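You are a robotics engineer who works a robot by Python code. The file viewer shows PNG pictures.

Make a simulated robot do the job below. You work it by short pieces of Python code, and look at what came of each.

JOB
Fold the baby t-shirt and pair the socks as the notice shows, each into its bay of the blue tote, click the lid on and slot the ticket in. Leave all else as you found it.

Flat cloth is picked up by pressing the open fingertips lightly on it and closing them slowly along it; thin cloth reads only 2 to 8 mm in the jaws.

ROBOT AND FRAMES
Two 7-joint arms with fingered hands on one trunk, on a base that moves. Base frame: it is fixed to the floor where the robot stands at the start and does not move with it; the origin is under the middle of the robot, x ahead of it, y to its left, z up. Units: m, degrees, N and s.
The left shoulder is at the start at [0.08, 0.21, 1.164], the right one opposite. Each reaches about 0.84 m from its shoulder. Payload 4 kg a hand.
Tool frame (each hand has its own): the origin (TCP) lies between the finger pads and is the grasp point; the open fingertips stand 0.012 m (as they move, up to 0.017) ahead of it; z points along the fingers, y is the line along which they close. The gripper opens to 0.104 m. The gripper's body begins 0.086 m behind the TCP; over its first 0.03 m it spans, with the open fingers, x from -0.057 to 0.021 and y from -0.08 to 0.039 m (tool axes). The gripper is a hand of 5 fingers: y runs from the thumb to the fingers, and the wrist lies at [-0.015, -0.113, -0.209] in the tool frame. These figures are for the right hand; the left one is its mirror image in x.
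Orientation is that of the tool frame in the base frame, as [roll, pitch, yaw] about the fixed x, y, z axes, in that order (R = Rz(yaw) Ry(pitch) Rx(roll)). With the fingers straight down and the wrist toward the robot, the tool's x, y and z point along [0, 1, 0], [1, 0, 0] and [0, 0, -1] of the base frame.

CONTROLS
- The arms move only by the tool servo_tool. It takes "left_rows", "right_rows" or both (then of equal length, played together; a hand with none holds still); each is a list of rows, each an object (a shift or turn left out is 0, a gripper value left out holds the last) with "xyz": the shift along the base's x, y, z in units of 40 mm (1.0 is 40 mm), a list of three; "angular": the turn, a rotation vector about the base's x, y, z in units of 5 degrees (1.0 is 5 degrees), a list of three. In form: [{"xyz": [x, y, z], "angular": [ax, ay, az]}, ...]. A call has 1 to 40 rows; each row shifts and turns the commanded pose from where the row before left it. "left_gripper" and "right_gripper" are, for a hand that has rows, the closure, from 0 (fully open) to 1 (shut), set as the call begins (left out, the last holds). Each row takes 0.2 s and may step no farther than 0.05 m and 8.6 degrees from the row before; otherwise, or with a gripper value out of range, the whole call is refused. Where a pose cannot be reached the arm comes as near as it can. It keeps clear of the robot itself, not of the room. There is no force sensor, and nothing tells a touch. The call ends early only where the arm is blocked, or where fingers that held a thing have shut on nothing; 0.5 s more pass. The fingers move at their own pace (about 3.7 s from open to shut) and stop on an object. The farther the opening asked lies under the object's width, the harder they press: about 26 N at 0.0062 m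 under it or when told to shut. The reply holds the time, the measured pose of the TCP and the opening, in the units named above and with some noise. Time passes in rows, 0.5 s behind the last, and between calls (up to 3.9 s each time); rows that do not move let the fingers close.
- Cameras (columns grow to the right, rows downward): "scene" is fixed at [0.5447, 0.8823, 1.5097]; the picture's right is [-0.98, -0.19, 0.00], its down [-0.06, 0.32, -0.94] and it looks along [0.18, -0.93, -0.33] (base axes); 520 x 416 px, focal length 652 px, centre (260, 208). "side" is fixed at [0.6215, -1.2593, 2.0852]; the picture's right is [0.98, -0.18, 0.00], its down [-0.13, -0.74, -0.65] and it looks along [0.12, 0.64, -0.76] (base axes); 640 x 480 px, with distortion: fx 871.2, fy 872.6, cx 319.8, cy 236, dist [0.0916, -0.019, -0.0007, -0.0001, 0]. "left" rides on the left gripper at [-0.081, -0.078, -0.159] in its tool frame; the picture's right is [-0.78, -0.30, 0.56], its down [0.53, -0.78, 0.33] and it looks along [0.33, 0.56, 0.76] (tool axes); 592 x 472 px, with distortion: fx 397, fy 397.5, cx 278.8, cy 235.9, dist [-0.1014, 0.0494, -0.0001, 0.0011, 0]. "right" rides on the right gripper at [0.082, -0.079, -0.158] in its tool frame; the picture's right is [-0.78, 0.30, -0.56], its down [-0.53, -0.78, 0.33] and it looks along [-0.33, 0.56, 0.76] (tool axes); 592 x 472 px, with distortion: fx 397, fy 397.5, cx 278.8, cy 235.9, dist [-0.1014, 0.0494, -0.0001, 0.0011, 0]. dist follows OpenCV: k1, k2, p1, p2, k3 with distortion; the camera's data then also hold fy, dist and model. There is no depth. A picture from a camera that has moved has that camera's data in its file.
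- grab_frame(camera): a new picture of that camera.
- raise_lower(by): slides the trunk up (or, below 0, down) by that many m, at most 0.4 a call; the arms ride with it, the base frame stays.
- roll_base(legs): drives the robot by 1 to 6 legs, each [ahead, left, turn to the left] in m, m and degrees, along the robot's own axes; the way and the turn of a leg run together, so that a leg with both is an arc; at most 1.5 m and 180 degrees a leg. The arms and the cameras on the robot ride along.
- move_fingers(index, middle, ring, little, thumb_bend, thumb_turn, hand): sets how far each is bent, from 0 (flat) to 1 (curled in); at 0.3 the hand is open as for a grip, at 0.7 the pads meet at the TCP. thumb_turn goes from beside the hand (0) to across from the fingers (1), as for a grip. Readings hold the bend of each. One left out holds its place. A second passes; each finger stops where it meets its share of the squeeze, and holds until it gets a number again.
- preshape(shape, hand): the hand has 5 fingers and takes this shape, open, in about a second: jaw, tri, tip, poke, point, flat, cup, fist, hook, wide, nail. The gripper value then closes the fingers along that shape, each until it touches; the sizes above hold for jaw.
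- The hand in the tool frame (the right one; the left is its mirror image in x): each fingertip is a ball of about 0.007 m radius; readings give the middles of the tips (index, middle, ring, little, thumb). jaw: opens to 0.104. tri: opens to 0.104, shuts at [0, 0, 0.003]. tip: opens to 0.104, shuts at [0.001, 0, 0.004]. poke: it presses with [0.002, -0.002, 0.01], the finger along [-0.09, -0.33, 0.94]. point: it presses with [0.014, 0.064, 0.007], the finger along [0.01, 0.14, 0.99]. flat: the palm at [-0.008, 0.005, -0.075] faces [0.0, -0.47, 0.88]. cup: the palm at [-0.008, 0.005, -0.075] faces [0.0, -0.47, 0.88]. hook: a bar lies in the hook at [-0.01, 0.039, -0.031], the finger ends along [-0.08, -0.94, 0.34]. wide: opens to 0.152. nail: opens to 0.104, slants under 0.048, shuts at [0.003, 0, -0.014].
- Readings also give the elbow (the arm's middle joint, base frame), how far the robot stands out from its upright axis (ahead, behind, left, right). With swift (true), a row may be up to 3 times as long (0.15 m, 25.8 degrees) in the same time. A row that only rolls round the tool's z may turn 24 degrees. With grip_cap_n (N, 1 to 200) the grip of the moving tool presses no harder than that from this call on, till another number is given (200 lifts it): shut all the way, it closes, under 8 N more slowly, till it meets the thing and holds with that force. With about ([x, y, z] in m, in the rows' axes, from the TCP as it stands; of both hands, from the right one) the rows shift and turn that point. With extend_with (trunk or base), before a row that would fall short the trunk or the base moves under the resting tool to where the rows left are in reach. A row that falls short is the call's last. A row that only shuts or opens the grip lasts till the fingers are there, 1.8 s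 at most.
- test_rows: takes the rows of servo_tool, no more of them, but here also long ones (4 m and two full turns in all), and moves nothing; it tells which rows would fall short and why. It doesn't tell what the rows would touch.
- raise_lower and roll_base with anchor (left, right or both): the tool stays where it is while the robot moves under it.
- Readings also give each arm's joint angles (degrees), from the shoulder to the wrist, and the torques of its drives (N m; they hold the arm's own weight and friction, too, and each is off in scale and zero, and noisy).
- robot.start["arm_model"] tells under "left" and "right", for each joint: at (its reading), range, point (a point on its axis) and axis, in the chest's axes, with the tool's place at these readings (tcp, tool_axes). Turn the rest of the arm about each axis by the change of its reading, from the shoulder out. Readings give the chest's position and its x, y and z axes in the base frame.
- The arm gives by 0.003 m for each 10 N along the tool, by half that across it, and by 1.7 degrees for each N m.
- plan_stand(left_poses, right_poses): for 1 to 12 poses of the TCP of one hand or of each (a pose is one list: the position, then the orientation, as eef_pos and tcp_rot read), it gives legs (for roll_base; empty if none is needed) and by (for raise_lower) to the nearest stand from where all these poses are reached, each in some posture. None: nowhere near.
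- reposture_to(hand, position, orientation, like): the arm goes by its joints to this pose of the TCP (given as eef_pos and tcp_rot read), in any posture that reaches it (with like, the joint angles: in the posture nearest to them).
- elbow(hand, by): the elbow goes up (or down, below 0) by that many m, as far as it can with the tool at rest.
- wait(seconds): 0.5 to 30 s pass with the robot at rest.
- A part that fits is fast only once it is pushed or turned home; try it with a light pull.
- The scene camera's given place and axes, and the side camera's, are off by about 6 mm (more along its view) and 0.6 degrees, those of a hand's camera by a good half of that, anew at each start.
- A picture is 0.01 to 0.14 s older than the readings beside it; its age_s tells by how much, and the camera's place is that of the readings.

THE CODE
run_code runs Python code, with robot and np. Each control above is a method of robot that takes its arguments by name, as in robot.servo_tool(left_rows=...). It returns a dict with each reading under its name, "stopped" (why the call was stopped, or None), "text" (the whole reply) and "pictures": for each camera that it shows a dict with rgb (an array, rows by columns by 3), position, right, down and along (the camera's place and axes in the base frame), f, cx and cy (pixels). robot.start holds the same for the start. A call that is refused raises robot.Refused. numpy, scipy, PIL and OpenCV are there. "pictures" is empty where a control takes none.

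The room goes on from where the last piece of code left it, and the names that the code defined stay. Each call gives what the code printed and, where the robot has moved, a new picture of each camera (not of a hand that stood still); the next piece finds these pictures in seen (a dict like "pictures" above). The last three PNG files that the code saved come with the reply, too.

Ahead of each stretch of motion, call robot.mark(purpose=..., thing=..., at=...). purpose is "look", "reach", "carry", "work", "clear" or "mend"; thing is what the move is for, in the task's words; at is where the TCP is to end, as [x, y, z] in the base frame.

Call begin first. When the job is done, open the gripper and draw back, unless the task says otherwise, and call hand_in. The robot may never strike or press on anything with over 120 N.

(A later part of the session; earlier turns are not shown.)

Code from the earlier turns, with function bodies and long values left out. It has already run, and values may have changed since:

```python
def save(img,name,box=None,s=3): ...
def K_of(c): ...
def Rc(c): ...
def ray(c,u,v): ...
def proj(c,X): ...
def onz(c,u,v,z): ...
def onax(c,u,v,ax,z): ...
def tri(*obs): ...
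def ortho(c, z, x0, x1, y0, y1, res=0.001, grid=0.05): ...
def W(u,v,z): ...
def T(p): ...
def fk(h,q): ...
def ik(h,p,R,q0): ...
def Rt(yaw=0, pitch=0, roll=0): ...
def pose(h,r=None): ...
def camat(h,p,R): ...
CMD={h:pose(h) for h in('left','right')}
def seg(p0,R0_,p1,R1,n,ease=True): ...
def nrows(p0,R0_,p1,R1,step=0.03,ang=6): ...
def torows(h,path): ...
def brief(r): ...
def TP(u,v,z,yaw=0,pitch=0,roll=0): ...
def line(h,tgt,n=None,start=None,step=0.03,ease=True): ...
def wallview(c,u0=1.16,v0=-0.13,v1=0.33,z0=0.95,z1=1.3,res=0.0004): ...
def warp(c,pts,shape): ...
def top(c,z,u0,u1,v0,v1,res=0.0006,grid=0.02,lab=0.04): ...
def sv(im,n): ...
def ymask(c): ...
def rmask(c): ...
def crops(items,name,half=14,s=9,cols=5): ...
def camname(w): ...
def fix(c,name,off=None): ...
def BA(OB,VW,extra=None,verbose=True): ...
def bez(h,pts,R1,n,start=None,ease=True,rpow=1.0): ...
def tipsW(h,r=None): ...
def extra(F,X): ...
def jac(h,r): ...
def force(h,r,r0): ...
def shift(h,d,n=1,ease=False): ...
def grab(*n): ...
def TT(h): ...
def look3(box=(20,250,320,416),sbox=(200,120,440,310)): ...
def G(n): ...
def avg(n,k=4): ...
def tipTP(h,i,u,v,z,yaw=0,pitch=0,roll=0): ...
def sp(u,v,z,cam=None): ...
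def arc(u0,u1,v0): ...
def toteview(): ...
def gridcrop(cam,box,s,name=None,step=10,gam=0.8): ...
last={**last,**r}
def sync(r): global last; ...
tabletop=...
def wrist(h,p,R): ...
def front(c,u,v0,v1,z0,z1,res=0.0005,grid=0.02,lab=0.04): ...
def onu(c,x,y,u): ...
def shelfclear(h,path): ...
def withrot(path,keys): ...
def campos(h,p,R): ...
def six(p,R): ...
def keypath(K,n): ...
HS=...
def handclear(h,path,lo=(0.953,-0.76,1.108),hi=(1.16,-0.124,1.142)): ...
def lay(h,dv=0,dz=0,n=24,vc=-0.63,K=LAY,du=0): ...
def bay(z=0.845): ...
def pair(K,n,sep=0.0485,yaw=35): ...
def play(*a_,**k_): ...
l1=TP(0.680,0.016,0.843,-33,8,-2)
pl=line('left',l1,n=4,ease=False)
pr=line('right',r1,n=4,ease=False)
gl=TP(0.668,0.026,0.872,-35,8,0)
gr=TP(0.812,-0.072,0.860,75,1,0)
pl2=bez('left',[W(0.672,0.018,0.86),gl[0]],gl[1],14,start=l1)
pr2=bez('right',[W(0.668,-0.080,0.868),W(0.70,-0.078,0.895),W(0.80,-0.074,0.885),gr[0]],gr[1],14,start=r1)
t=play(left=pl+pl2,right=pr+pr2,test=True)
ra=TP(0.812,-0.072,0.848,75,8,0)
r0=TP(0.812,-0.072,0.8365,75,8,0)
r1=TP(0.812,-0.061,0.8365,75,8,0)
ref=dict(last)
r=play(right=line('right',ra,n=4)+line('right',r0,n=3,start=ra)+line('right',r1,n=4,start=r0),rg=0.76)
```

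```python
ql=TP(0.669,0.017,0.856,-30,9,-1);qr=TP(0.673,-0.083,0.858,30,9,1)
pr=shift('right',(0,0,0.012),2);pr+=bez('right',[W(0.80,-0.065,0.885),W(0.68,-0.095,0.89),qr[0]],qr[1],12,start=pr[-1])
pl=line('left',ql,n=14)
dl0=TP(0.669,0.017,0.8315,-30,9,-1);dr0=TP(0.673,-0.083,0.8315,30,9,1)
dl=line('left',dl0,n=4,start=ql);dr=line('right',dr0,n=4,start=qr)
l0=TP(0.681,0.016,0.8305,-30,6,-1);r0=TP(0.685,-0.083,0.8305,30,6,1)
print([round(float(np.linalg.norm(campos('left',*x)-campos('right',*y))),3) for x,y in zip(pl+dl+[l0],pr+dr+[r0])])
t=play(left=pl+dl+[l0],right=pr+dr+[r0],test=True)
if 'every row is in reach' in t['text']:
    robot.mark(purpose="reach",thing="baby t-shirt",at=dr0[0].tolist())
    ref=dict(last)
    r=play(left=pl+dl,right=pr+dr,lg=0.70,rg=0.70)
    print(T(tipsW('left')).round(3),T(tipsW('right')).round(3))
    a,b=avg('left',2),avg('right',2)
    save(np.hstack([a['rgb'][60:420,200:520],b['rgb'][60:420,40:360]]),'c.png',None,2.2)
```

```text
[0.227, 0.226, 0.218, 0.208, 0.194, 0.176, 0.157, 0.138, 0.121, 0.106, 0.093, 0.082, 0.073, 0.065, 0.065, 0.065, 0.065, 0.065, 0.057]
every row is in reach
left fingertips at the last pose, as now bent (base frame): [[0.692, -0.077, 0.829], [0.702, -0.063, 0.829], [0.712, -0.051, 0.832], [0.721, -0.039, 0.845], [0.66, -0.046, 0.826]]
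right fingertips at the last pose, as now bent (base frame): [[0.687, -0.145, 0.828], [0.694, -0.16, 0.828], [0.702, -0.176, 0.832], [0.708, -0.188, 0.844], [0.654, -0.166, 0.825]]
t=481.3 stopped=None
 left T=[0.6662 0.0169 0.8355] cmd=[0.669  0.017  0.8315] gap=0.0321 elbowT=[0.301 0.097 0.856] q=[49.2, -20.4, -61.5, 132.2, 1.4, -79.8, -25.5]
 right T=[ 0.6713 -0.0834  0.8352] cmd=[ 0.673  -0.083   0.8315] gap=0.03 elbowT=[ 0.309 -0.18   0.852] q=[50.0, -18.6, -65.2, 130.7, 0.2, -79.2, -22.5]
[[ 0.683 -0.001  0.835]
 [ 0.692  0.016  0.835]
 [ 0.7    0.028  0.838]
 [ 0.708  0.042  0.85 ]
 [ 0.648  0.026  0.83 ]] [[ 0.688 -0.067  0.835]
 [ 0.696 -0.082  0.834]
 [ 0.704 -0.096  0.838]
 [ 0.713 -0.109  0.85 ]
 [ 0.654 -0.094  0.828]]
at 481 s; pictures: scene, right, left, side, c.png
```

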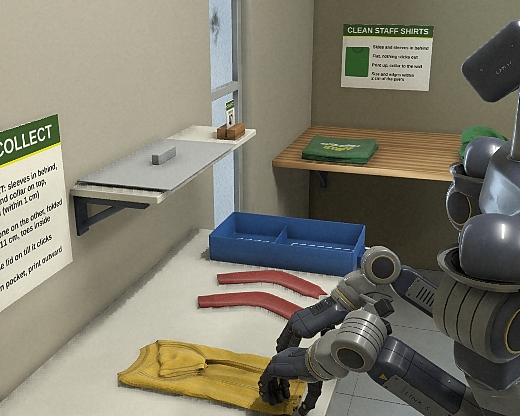

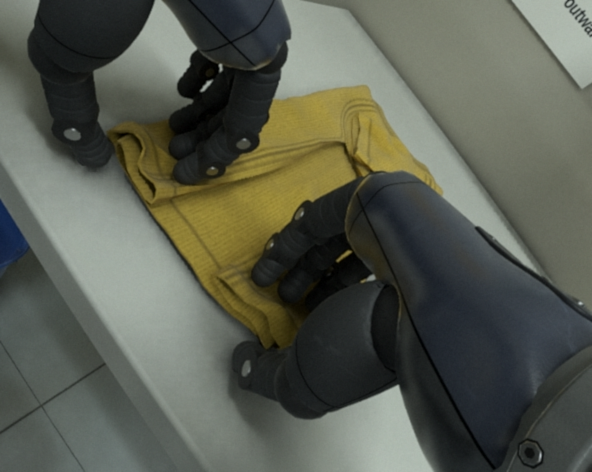

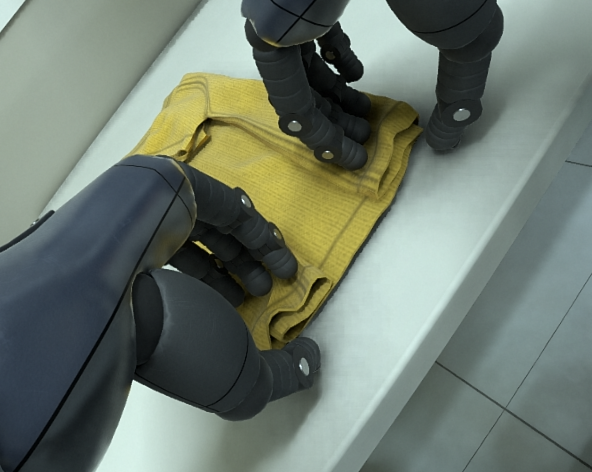

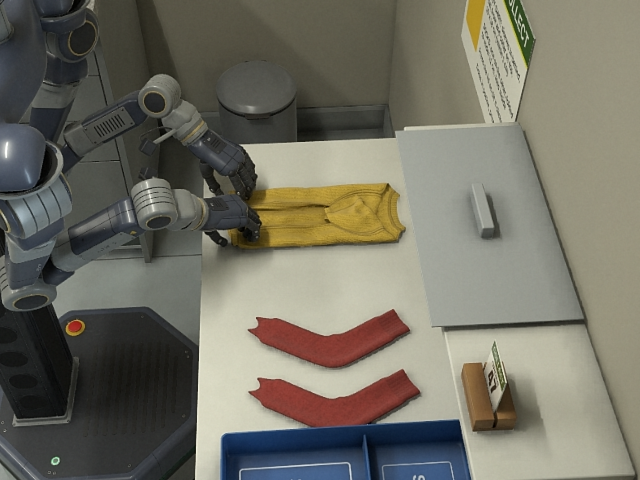

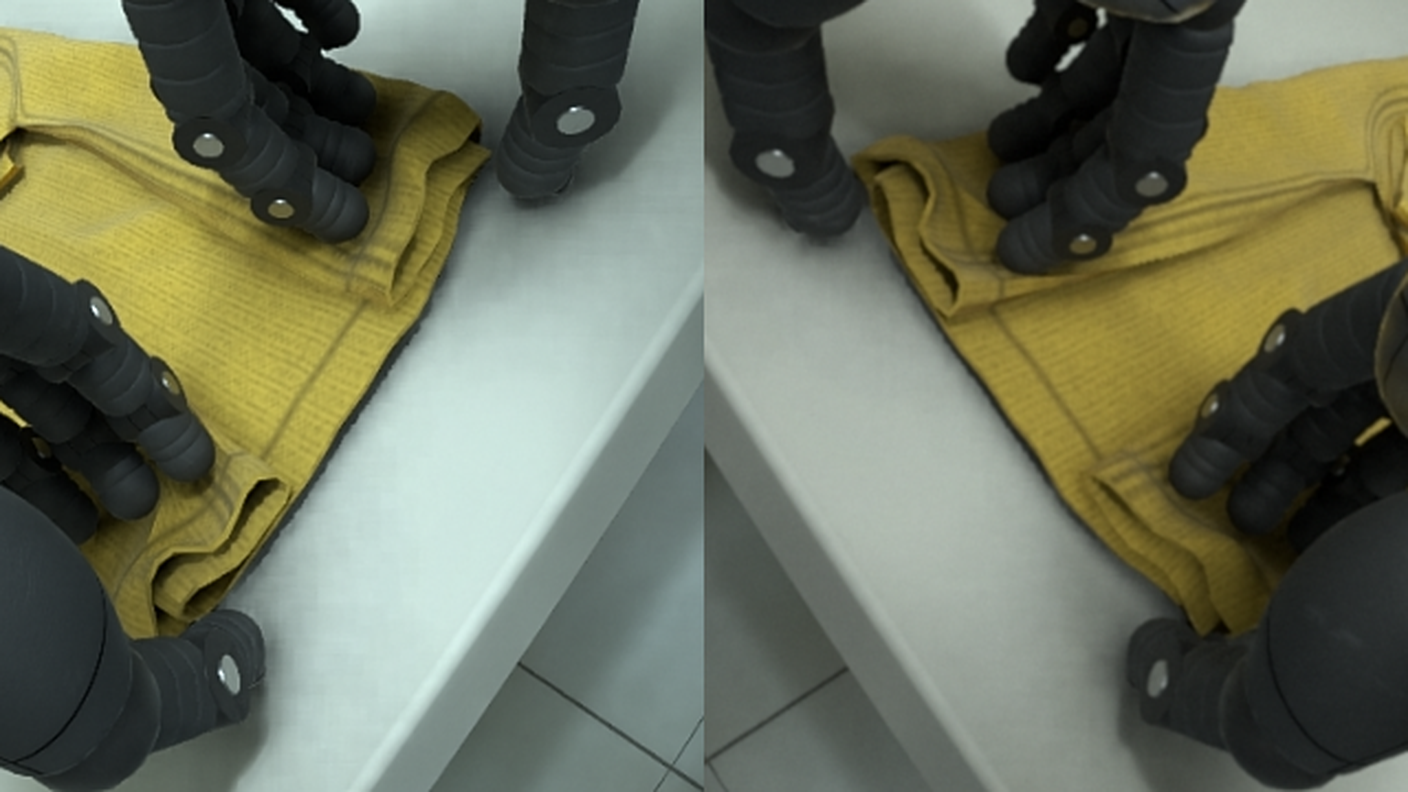

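```python
l0=TP(0.680,0.016,0.8305,-30,3,-1);r0=TP(0.684,-0.084,0.8305,30,3,1)
lm=TP(0.673,0.017,0.8305,-30,4,-1);rm=TP(0.677,-0.083,0.8305,30,4,1)
r=play(left=[lm]+line('left',l0,n=2,start=lm,ease=False)+[l0]*4,right=[rm]+line('right',r0,n=2,start=rm,ease=False)+[r0]*4,lg=1,rg=1)
a,b=avg('left',2),avg('right',2)
save(np.hstack([a['rgb'][60:420,200:520],b['rgb'][60:420,40:360]]),'c.png',None,2.2)
```

```text
t=483.2 stopped=None
 left T=[0.6785 0.0151 0.8349] cmd=[0.68   0.016  0.8305] gap=0.0 elbowT=[0.383 0.197 0.835] q=[57.1, 4.1, -81.1, 128.0, 8.1, -88.2, -1.9]
 right T=[ 0.6839 -0.0832  0.8342] cmd=[ 0.684  -0.084   0.8305] gap=0.0 elbowT=[ 0.405 -0.304  0.839] q=[54.0, 10.9, -83.0, 126.6, 9.7, -86.6, 6.0]
at 484 s; pictures: scene, right, left, side, c.png
```

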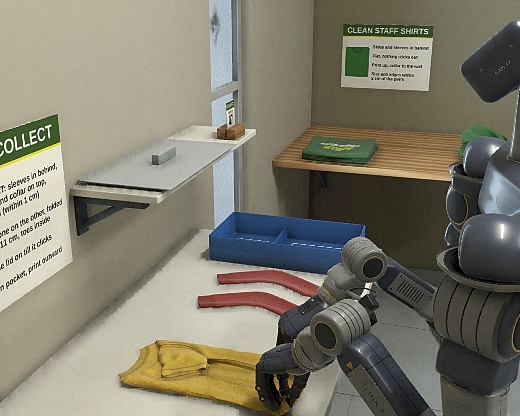

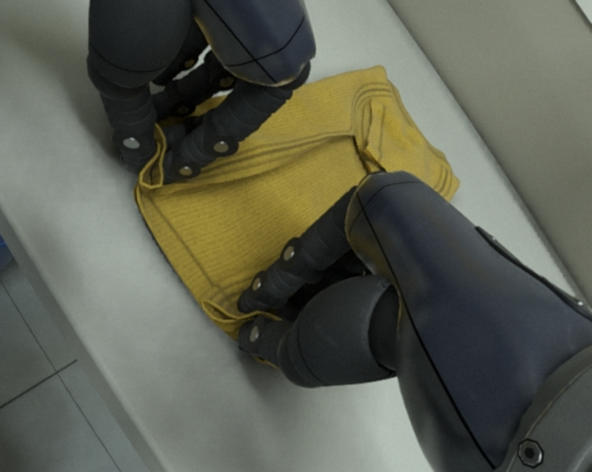

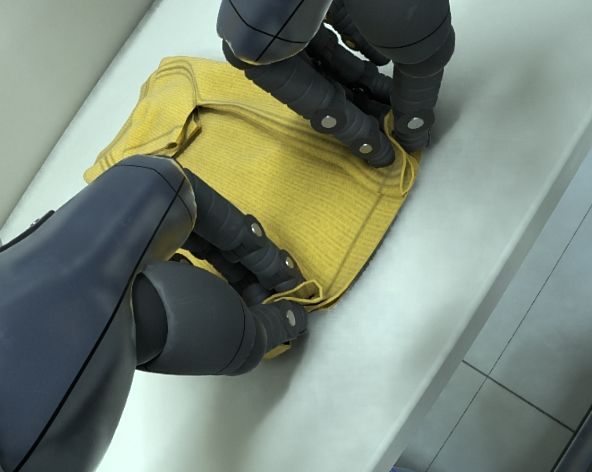

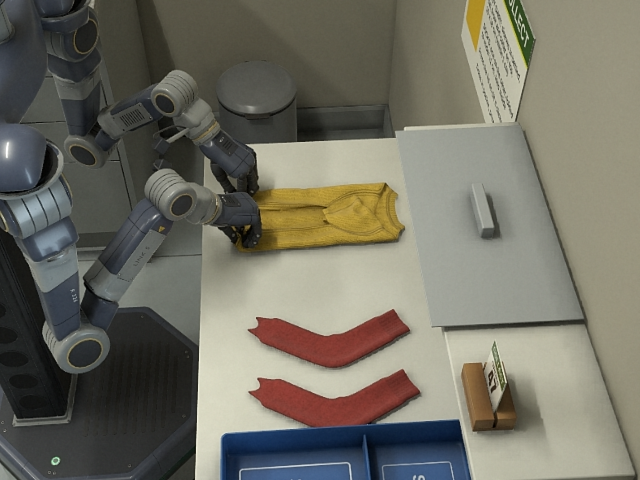

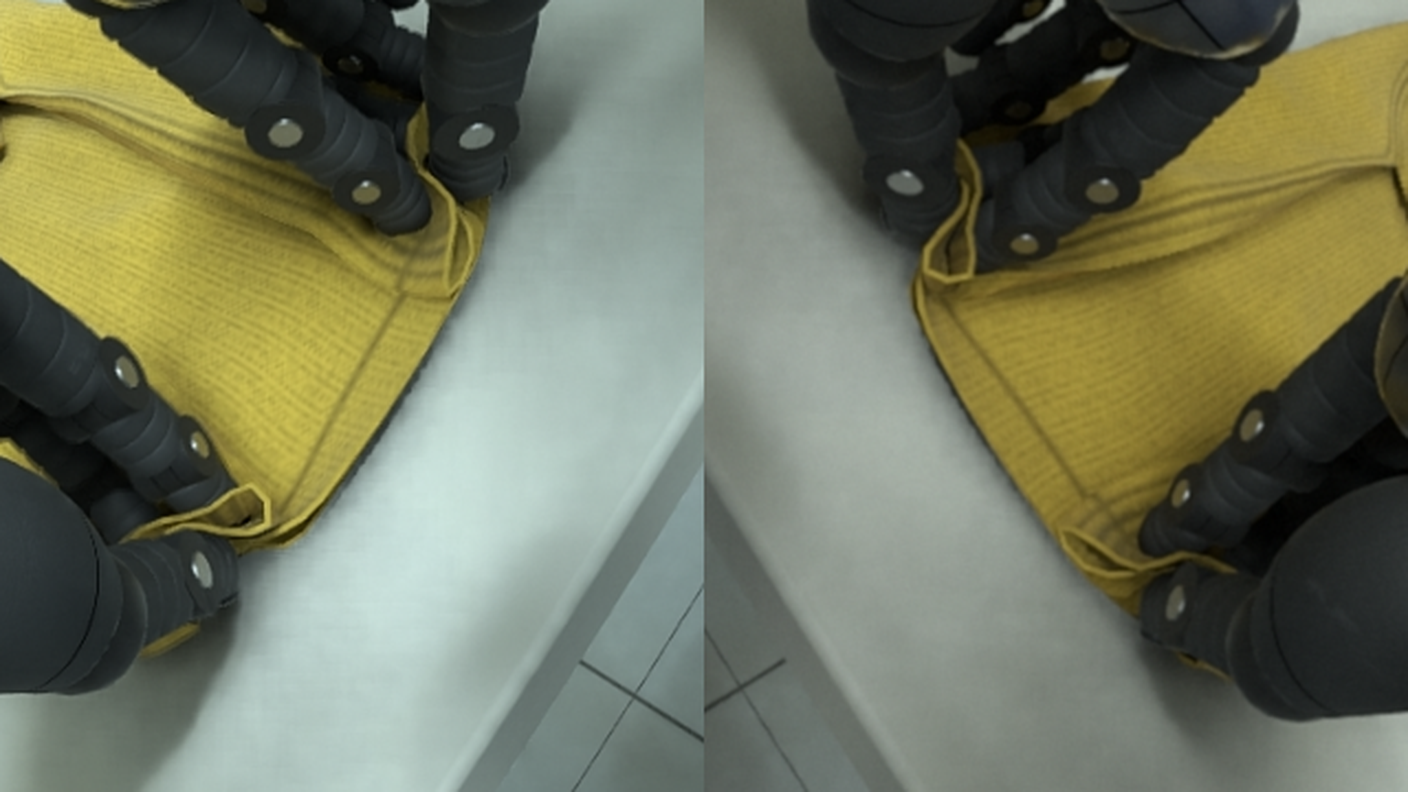

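```python
gl=TP(0.926,0.017,0.874,-26,-5,-5);gr=TP(0.930,-0.086,0.874,24,-5,5)
pl=bez('left',[W(0.692,0.017,0.915),W(0.806,0.017,1.015),W(0.903,0.017,0.935),gl[0]],gl[1],24,start=l0)
pr=bez('right',[W(0.696,-0.085,0.915),W(0.810,-0.086,1.015),W(0.907,-0.086,0.935),gr[0]],gr[1],24,start=r0)
print(handclear('right',pr),[round(float(np.linalg.norm(campos('left',*x)-campos('right',*y))),3) for x,y in zip(pl,pr)])
robot.mark(purpose="work",thing="baby t-shirt",at=gr[0].tolist())
r=play(left=pl[:6],right=pr[:6])
a,b=avg('left',2),avg('right',2);e=avg('scene',4)
save(np.hstack([a['rgb'][60:420,200:520],b['rgb'][60:420,40:360]]),'c.png',None,2.2)
save(e['rgb'],'b.png',(200,320,330,416),8)
```

```text
0.031 [0.05, 0.049, 0.049, 0.049, 0.048, 0.048, 0.047, 0.046, 0.046, 0.045, 0.044, 0.044, 0.043, 0.042, 0.041, 0.04, 0.04, 0.039, 0.038, 0.038, 0.037, 0.037, 0.037, 0.036]
t=486.0 stopped=None
 left T=[0.7094 0.0168 0.8957] cmd=[0.71   0.0166 0.8957] gap=0.0 elbowT=[0.516 0.272 0.88 ] q=[32.0, 34.3, -60.2, 125.2, 27.9, -98.7, 21.0]
 right T=[ 0.7145 -0.0847  0.8946] cmd=[ 0.714  -0.0848  0.8957] gap=0.0 elbowT=[ 0.523 -0.344  0.883] q=[29.7, 35.2, -60.1, 123.7, 26.8, -98.2, 22.7]
at 487 s; pictures: scene, right, left, side, c.png, b.png
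```

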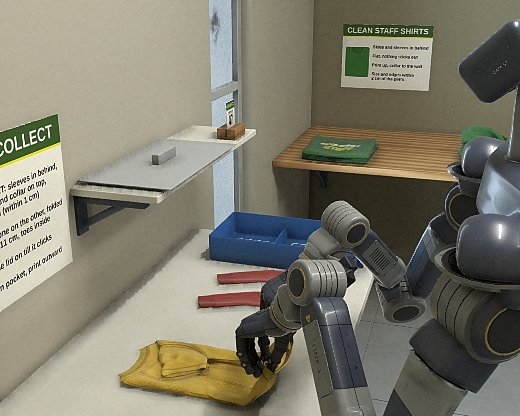

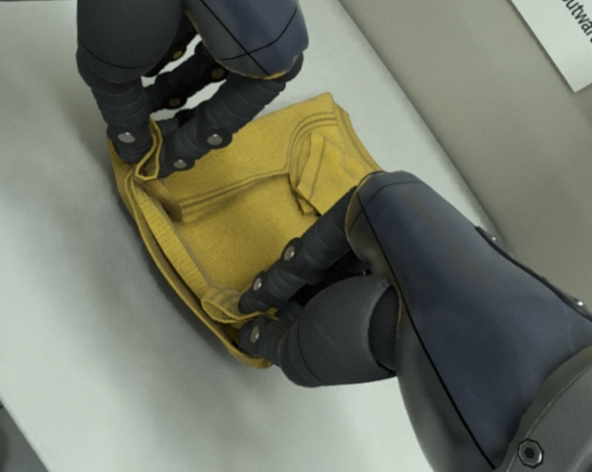

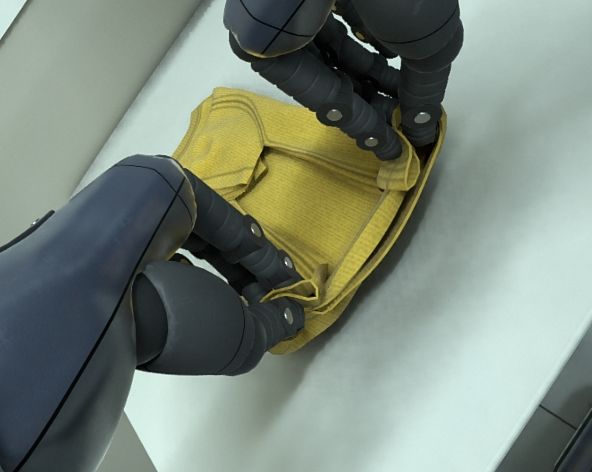

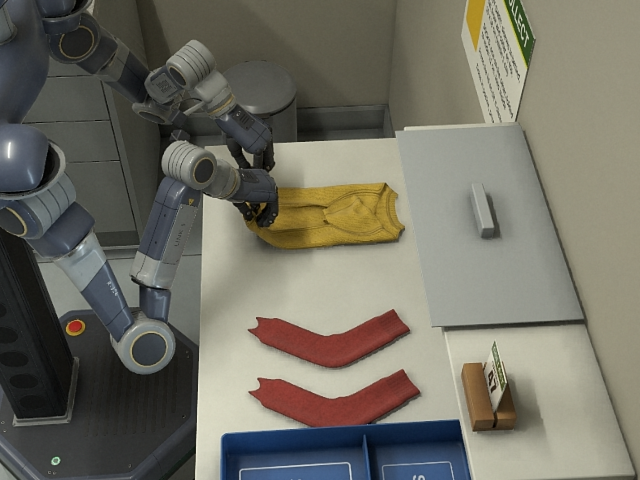

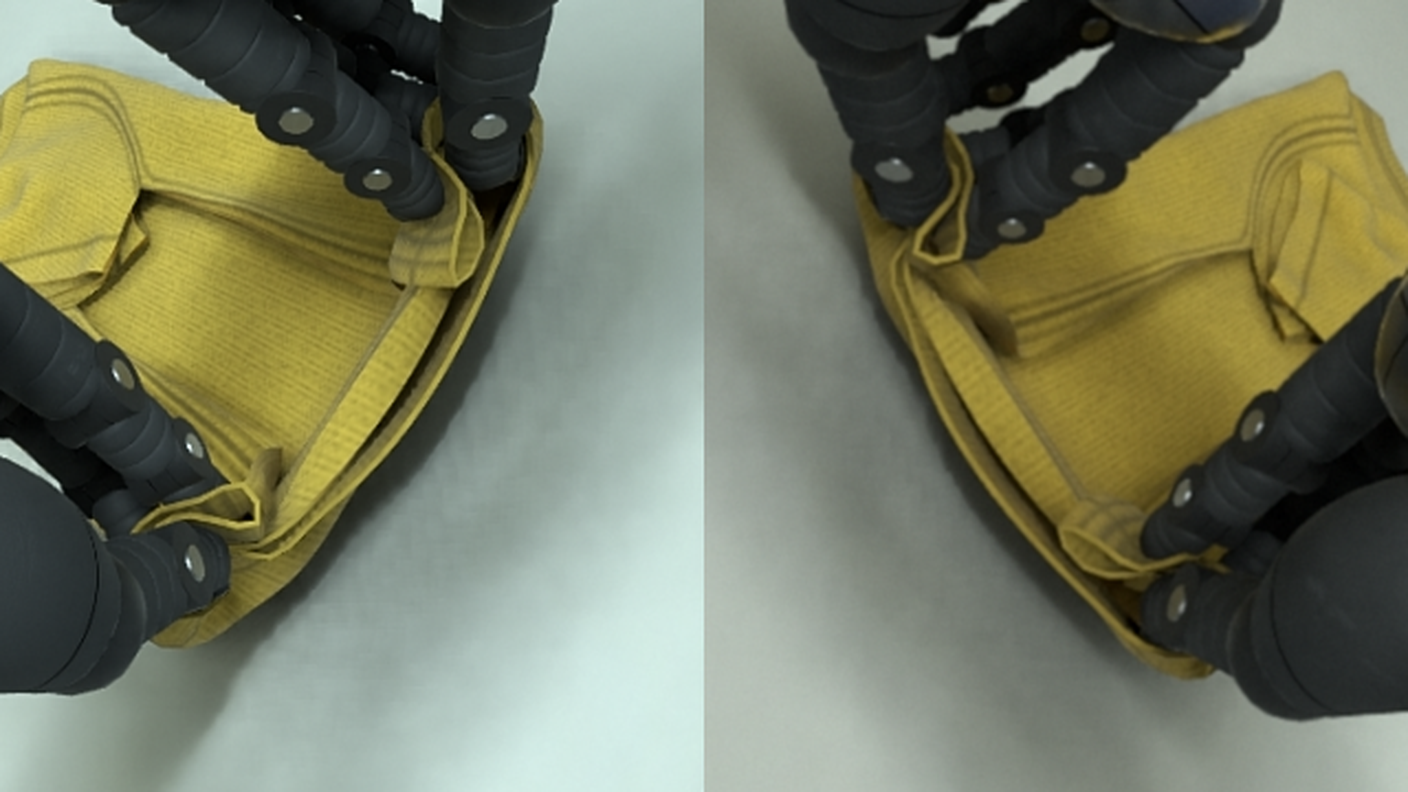

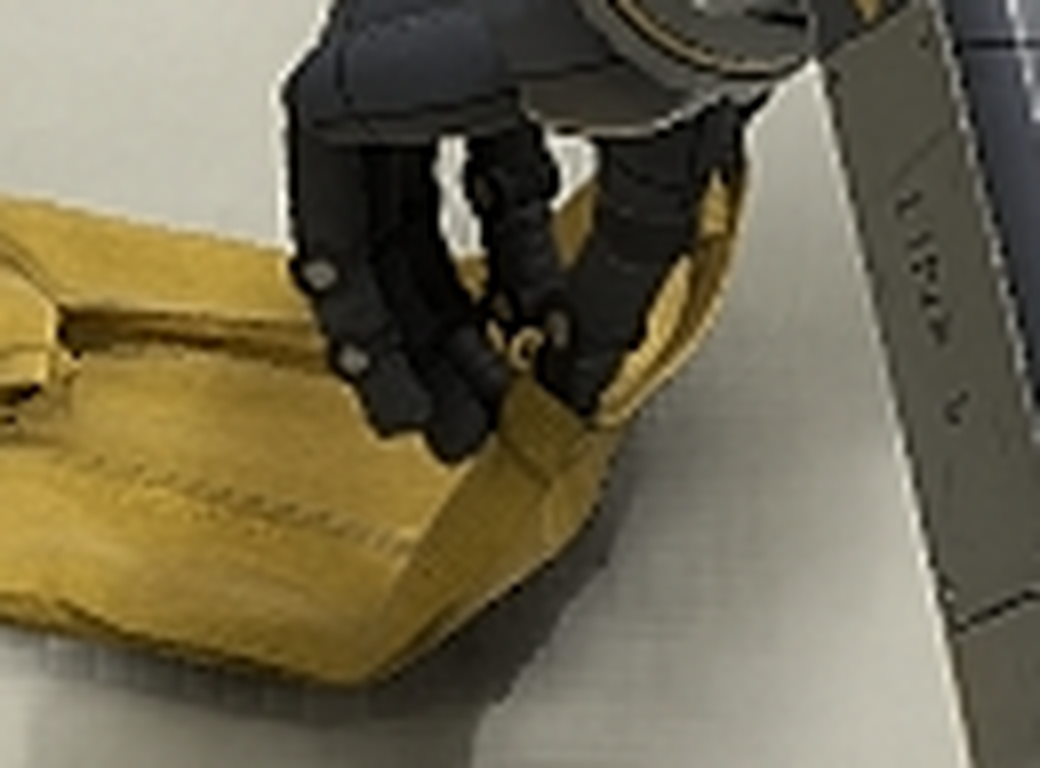

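```python
gl=TP(0.926,0.016,0.874,-32,-5,-6);gr=TP(0.930,-0.083,0.874,25,-5,6)
pl_=bez('left',[W(0.692,0.017,0.915),W(0.806,0.017,1.015),W(0.903,0.016,0.935),gl[0]],gl[1],24,start=l0)[6:]
pr_=bez('right',[W(0.696,-0.085,0.915),W(0.810,-0.083,1.015),W(0.907,-0.083,0.935),gr[0]],gr[1],24,start=r0)[6:]
pl_=withrot(pl_,[(0,-29.2,1.4,-1.8),(0.3,-31,0,-4),(1,-32,-5,-6)]);pr_=withrot(pr_,[(0,28.8,1.4,1.8),(0.3,28.5,0,4),(1,25,-5,6)])
cd=[round(float(np.linalg.norm(campos('left',*x)-campos('right',*y))),3) for x,y in zip(pl_,pr_)];print(handclear('right',pr_),cd)
t=play(left=pl_,right=pr_,test=True)
if 'every row is in reach' in t['text'] and handclear('right',pr_)>0.01 and min(cd)>0.046:
    r=play(left=pl_,right=pr_)
    a,b=avg('left',2),avg('right',2);d=avg('side',3);e=avg('scene',4)
    sv(np.hstack([top(a,0.835,0.79,1.05,-0.15,0.07,res=0.00035),top(b,0.835,0.79,1.05,-0.15,0.07,res=0.00035)]),'a.png')
    sv(top(d,0.828,0.79,1.05,-0.17,0.07,res=0.00035),'b.png');save(e['rgb'],'c.png',(100,310,230,410),8)
```

```text
0.032 [0.049, 0.051, 0.053, 0.055, 0.056, 0.056, 0.056, 0.056, 0.056, 0.056, 0.056, 0.055, 0.055, 0.054, 0.053, 0.052, 0.05, 0.048]
every row is in reach
left fingertips at the last pose, as now bent (base frame): [[0.924, -0.097, 0.869], [0.935, -0.083, 0.87], [0.939, -0.066, 0.871], [0.951, -0.055, 0.882], [0.92, -0.085, 0.873]]
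right fingertips at the last pose, as now bent (base frame): [[0.917, -0.178, 0.87], [0.922, -0.197, 0.868], [0.924, -0.212, 0.87], [0.933, -0.226, 0.882], [0.906, -0.189, 0.87]]
t=495.5 stopped=None
 left T=[0.9257 0.0164 0.8735] cmd=[0.926 0.016 0.874] gap=0.0 elbowT=[0.63  0.244 0.969] q=[13.6, 59.4, -44.0, 66.1, 46.5, -79.3, -0.4]
 right T=[ 0.9307 -0.0832  0.8727] cmd=[ 0.93  -0.083  0.874] gap=0.0 elbowT=[ 0.631 -0.315  0.968] q=[12.3, 59.2, -45.2, 67.1, 42.0, -78.1, 8.8]
at 496 s; pictures: scene, right, left, side, a.png, b.png, c.png
```

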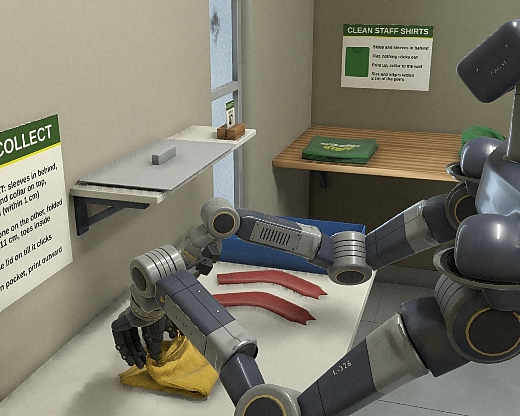

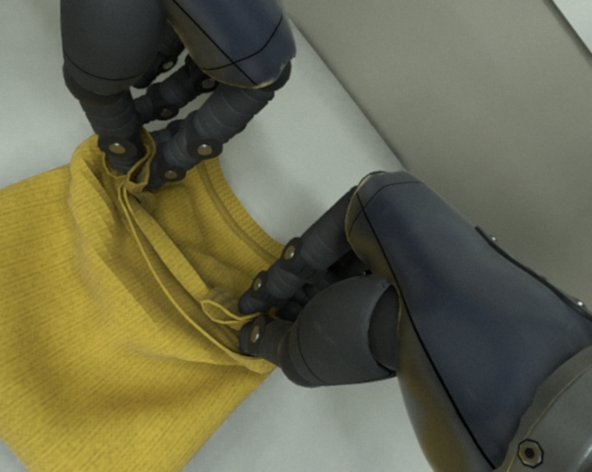

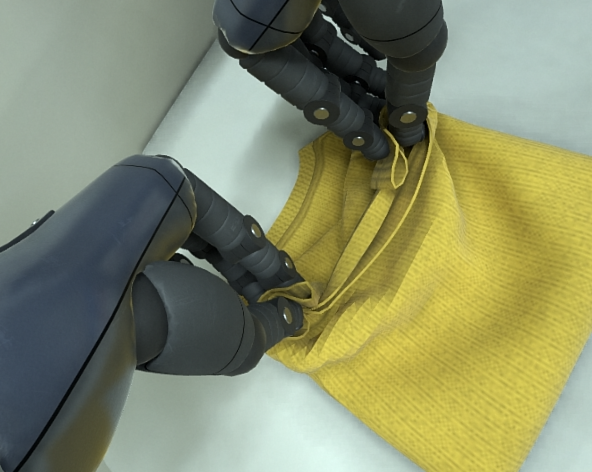

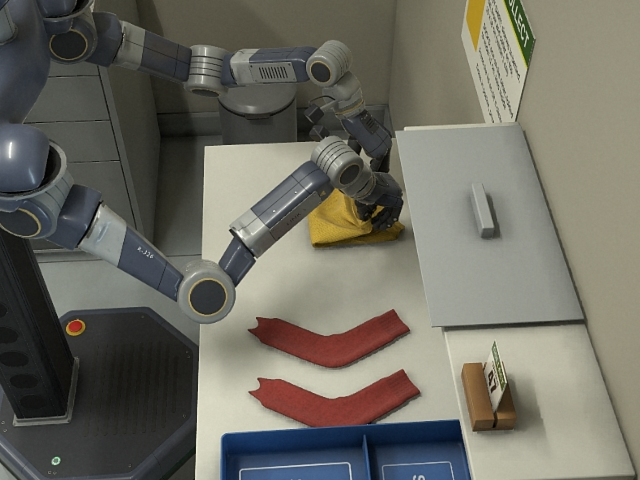

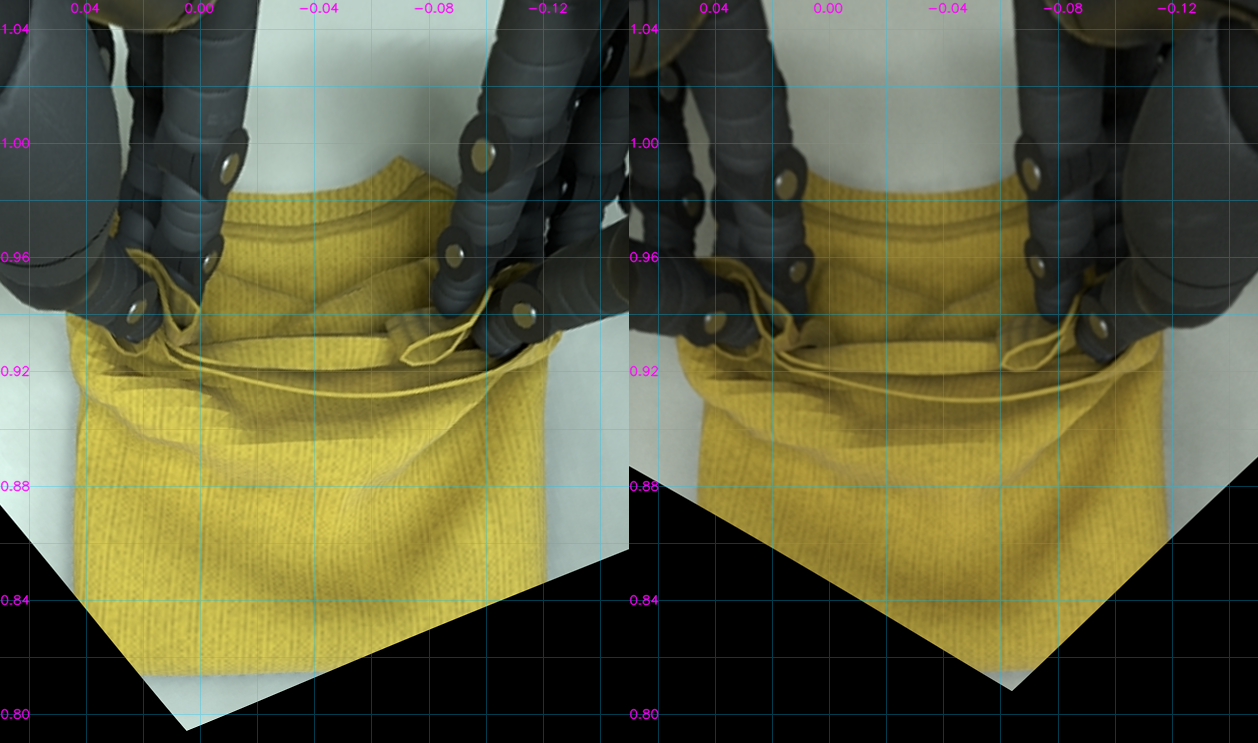

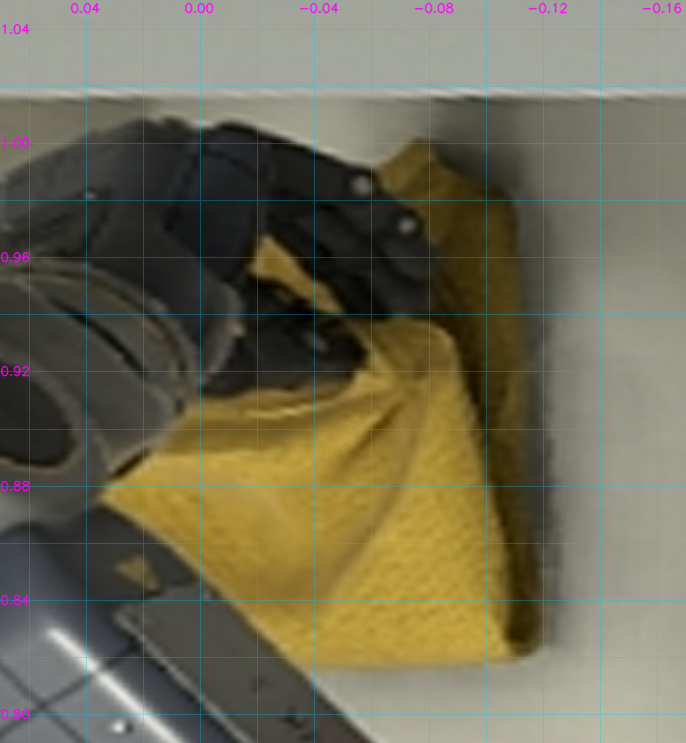

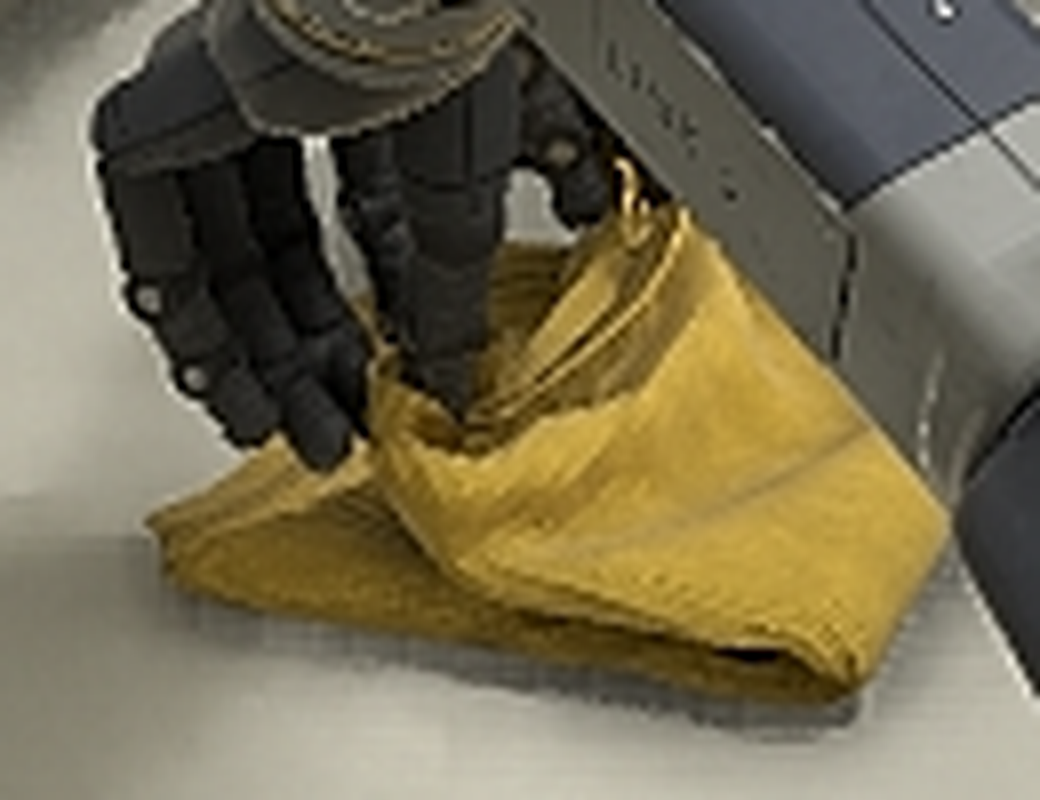

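```python
print(HS)
def handhand(L,Rr):
    o=1
    for (pl_,Rl),(pr_,R2) in zip(L,Rr):
        for c,r1 in HS:
            for c2,r2 in HS:
                o=min(o,np.linalg.norm(pl_+Rl@(np.array(c)*[-1,1,1])-pr_-R2@np.array(c2))-r1-r2)
    return round(o,3)
print('now',handhand([CMD['left']],[CMD['right']]))
for sep,yaw,roll in ((0.099,30,1),(0.075,30,10),(0.075,25,14),(0.075,20,16),(0.07,15,20),(0.075,10,20),(0.09,10,16),(0.09,0,20)):
    l=TP(0.68,sep/2,0.84,-yaw,3,-roll);r_=TP(0.68,-sep/2,0.84,yaw,3,roll)
    print(sep,yaw,roll,handhand([l],[r_]),round(float(np.linalg.norm(campos('left',*l)-campos('right',*r_))),3),T(r_[0]+np.array(last['right_fingertips'])@r_[1].T)[:,2].round(3))
```

```text
[((0.01, 0.035, -0.045), 0.013), ((-0.02, 0.035, -0.045), 0.013), ((-0.048, 0.035, -0.045), 0.013), ((0.008, 0.02, -0.1), 0.022), ((-0.04, 0.02, -0.1), 0.022), ((-0.015, -0.03, -0.15), 0.04), ((-0.015, -0.113, -0.209), 0.062), ((0.082, -0.079, -0.158), 0.028), ((0, -0.04, -0.07), 0.022), ((0, 0, 0), 0.015), ((-0.043, 0.01, -0.012), 0.009)]
now -0.008
0.099 30 1 -0.007 0.049 [0.836 0.835 0.838 0.853 0.835]
0.075 30 10 0.013 0.069 [0.837 0.833 0.834 0.846 0.835]
0.075 25 14 0.016 0.072 [0.838 0.832 0.832 0.843 0.835]
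0.075 20 16 0.01 0.067 [0.838 0.832 0.831 0.841 0.835]
0.07 15 20 0.012 0.069 [0.838 0.831 0.829 0.838 0.835]
0.075 10 20 0.001 0.058 [0.838 0.831 0.829 0.838 0.835]
0.09 10 16 -0.008 0.05 [0.838 0.832 0.831 0.841 0.835]
0.09 0 20 -0.015 0.043 [0.838 0.831 0.829 0.838 0.835]
at 496 s; pictures: none, as the robot has not moved
```

```python
l0=TP(0.680,0.004,0.846,-30,5,-10);r0=TP(0.684,-0.071,0.846,30,5,10)
pl=bez('left',[W(0.912,0.006,0.94),W(0.806,0.002,1.02),W(0.690,0.004,0.925),l0[0]],l0[1],22)
pr=bez('right',[W(0.916,-0.073,0.94),W(0.810,-0.069,1.02),W(0.694,-0.071,0.925),r0[0]],r0[1],22)
pl=withrot(pl,[(0,-32,-5,-6),(0.3,-31,2,-10),(0.7,-30,5,-10),(1,-30,5,-10)]);pr=withrot(pr,[(0,25,-5,6),(0.3,27,2,10),(0.7,30,5,10),(1,30,5,10)])
print(handclear('right',pr),handhand(pl,pr),[round(float(np.linalg.norm(campos('left',*x)-campos('right',*y))),3) for x,y in zip(pl,pr)])
t=play(left=pl,right=pr,test=True)
if 'every row is in reach' in t['text'] and handclear('right',pr)>0.01:
    robot.mark(purpose="mend",thing="baby t-shirt",at=r0[0].tolist())
    r=play(left=pl,right=pr)
    a,b,d=tabletop(0.828)
```

```text
0.033 -0.002 [0.054, 0.06, 0.065, 0.068, 0.071, 0.072, 0.071, 0.071, 0.07, 0.07, 0.071, 0.071, 0.072, 0.072, 0.073, 0.073, 0.073, 0.073, 0.073, 0.073, 0.073, 0.073]
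every row is in reach
left fingertips at the last pose, as now bent (base frame): [[0.679, -0.082, 0.843], [0.689, -0.068, 0.842], [0.692, -0.05, 0.841], [0.703, -0.037, 0.851], [0.675, -0.069, 0.844]]
right fingertips at the last pose, as now bent (base frame): [[0.673, -0.138, 0.843], [0.681, -0.157, 0.839], [0.683, -0.171, 0.84], [0.691, -0.186, 0.851], [0.664, -0.15, 0.84]]
t=501.4 stopped=None
 left T=[0.6795 0.0044 0.8458] cmd=[0.68  0.004 0.846] gap=0.0 elbowT=[0.386 0.196 0.835] q=[47.9, 4.5, -66.2, 127.4, 18.4, -88.0, -0.2]
 right T=[ 0.6841 -0.0713  0.8455] cmd=[ 0.684 -0.071  0.846] gap=0.0 elbowT=[ 0.394 -0.277  0.836] q=[43.9, 6.1, -65.0, 126.2, 17.6, -86.5, 2.5]
at 501 s; pictures: scene, right, left, side, c.png, a.png, b.png
```

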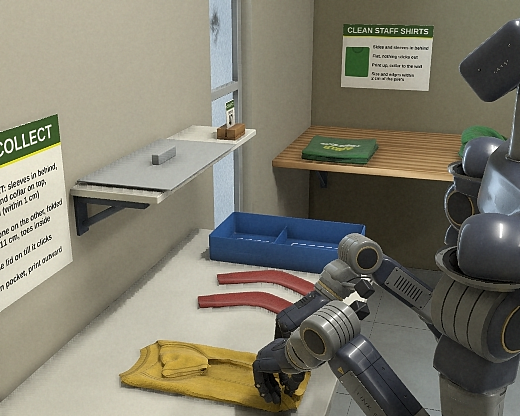

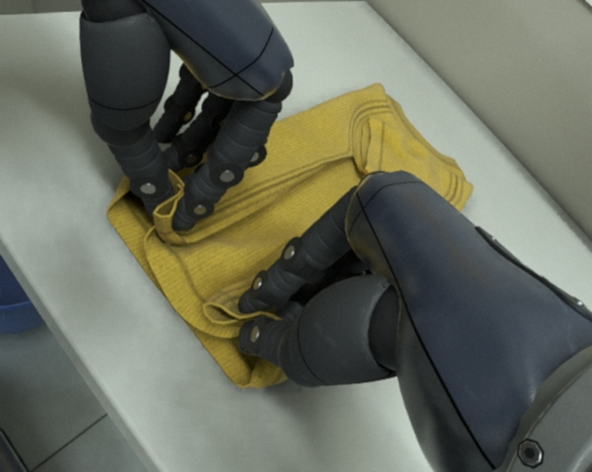

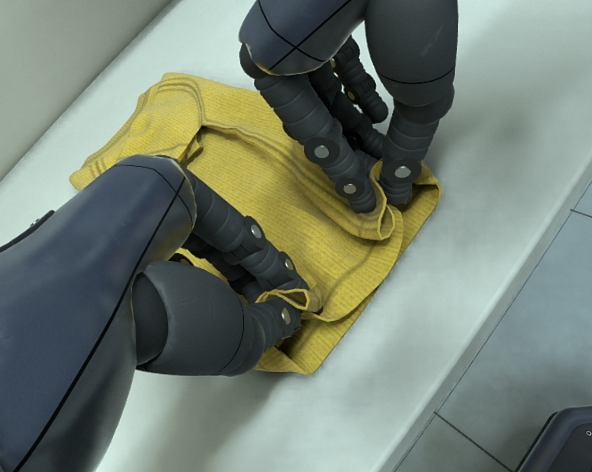

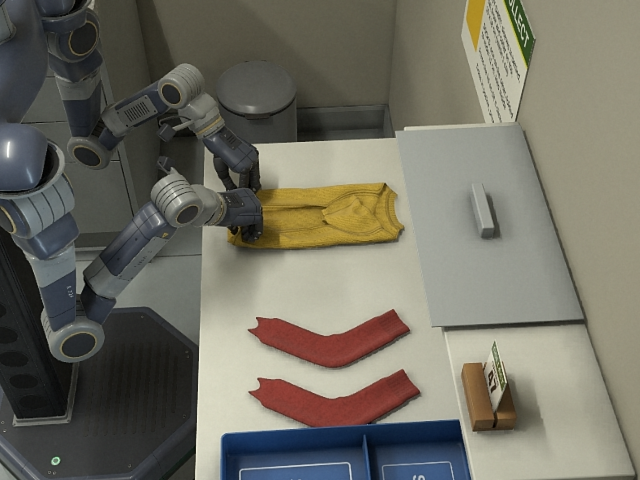

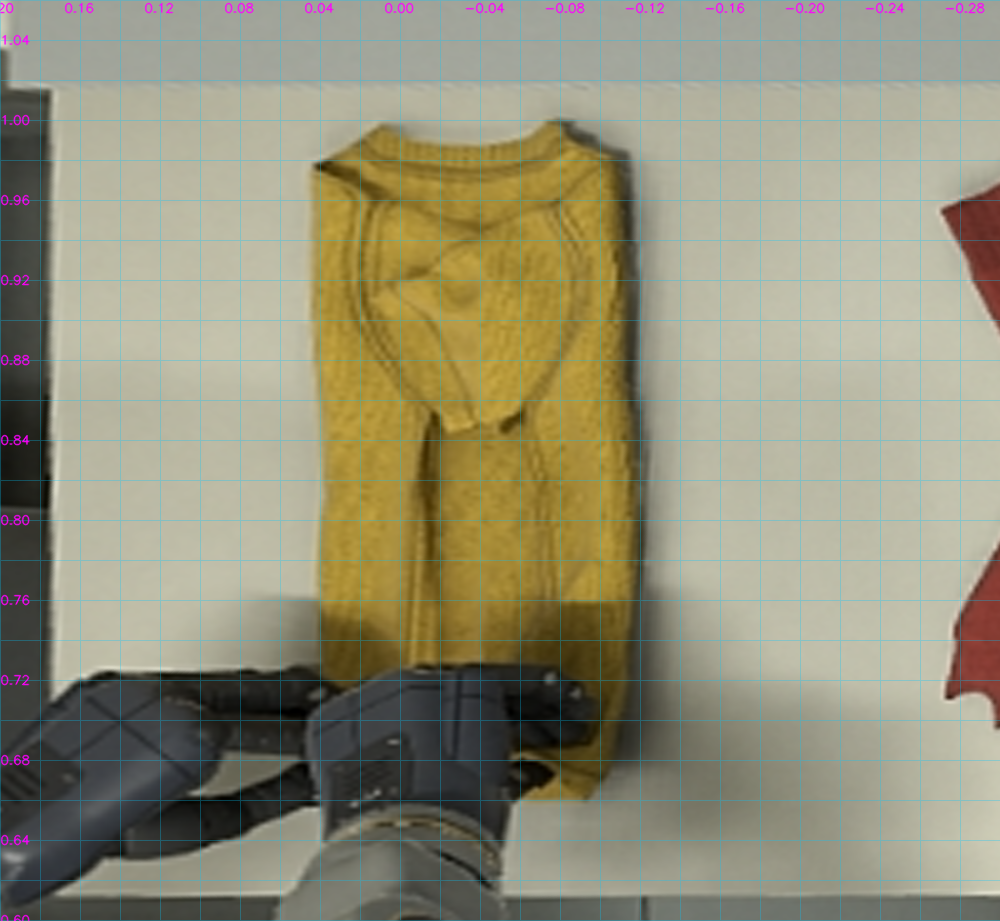

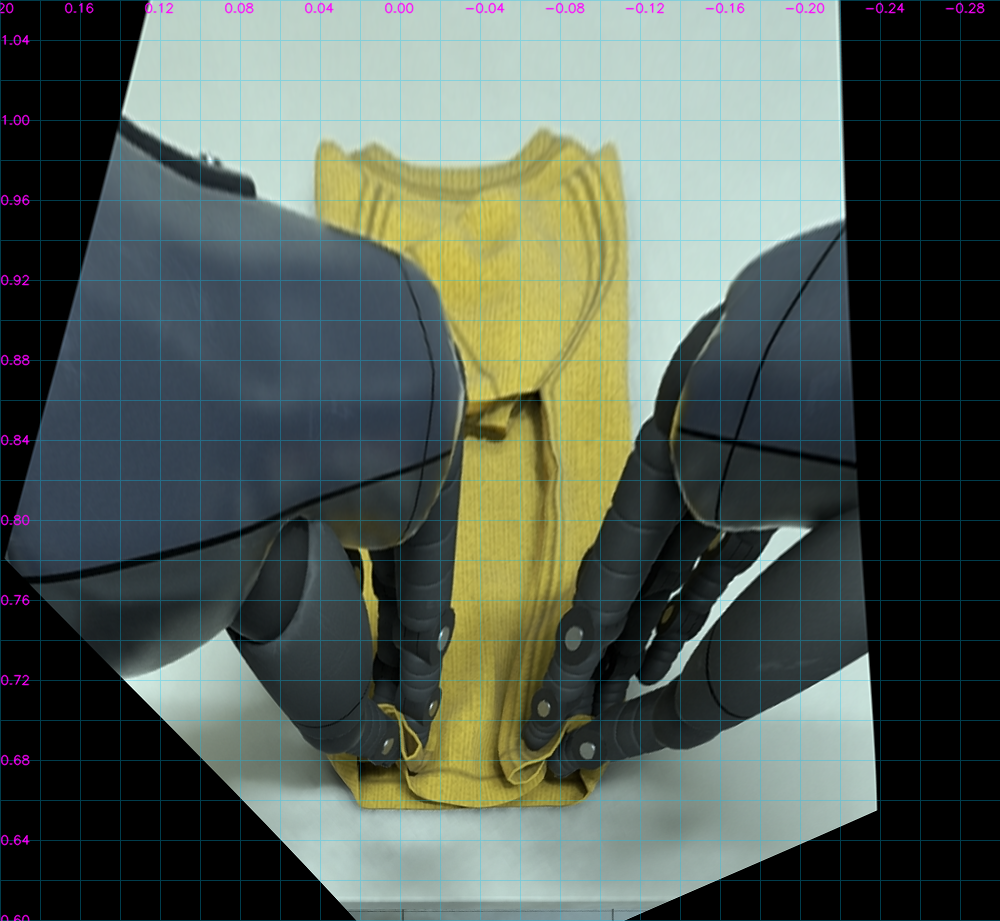

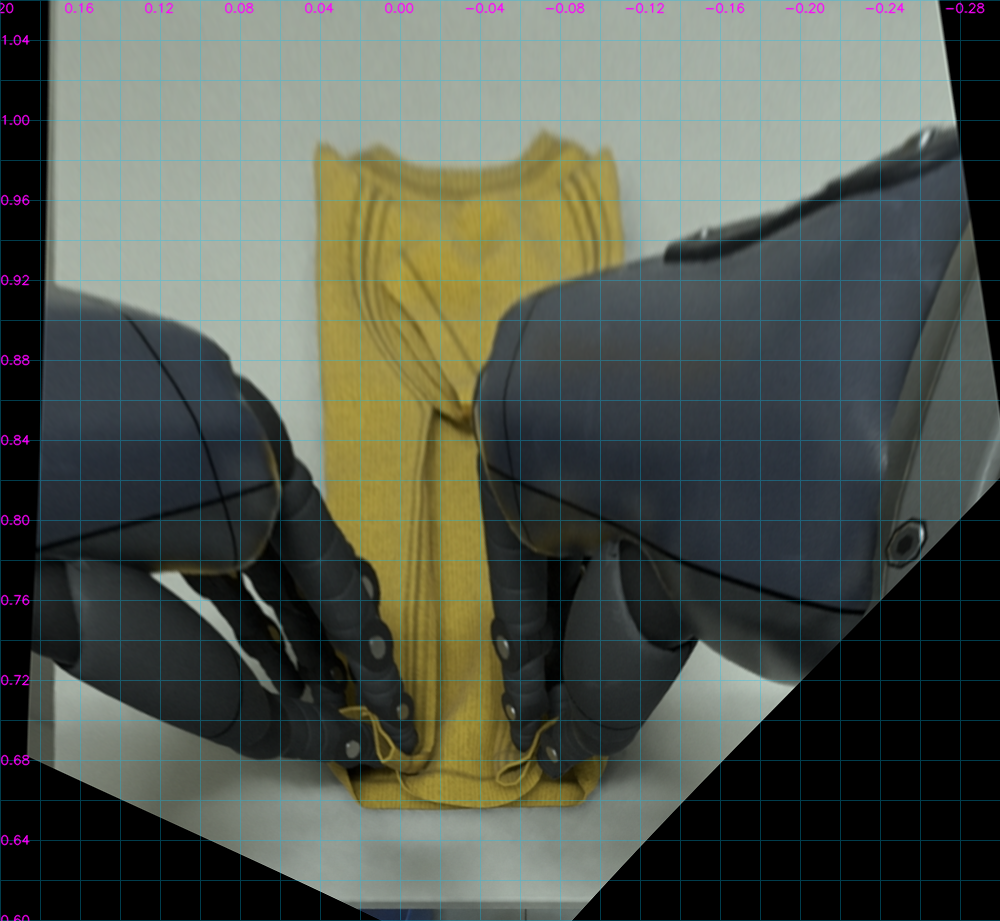

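```python
l1=TP(0.674,0.006,0.845,-30,5,-10)
gl=TP(0.812,-0.073,0.853,-88,0,0)
pl=line('left',l1,n=4,ease=False)
pl+=bez('left',[W(0.664,0.012,0.872),W(0.72,0.04,0.90),W(0.81,-0.03,0.895),gl[0]],gl[1],15,start=l1)
print(handhand(pl,[CMD['right']]*len(pl)),handclear('left',pl))
t=play(left=pl,test=True)
if 'every row is in reach' in t['text']:
    robot.mark(purpose="mend",thing="baby t-shirt",at=gl[0].tolist())
    r=play(left=pl,lg=0.77)
    a,b,d=tabletop(0.83)
    print(T(tipsW('left')).round(3))
```

```text
0.016 0.144
every row is in reach
left fingertips at the last pose, as now bent (base frame): [[0.792, -0.169, 0.848], [0.809, -0.172, 0.849], [0.825, -0.165, 0.852], [0.84, -0.168, 0.865], [0.801, -0.161, 0.851]]
t=505.7 stopped=None
 left T=[ 0.8116 -0.0728  0.8524] cmd=[ 0.812 -0.073  0.853] gap=0.0238 elbowT=[0.622 0.238 0.954] q=[12.0, 55.6, -53.0, 73.6, 69.9, -82.0, -43.7]
 right T=[ 0.6844 -0.071   0.8459] cmd=[ 0.684 -0.071  0.846] gap=0.0 elbowT=[ 0.395 -0.279  0.835] q=[43.5, 6.6, -65.1, 126.5, 17.6, -86.7, 3.1]
[[ 0.806 -0.093  0.849]
 [ 0.823 -0.092  0.848]
 [ 0.84  -0.092  0.852]
 [ 0.856 -0.094  0.864]
 [ 0.811 -0.053  0.85 ]]
at 506 s; pictures: scene, left, side, c.png, a.png, b.png
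```

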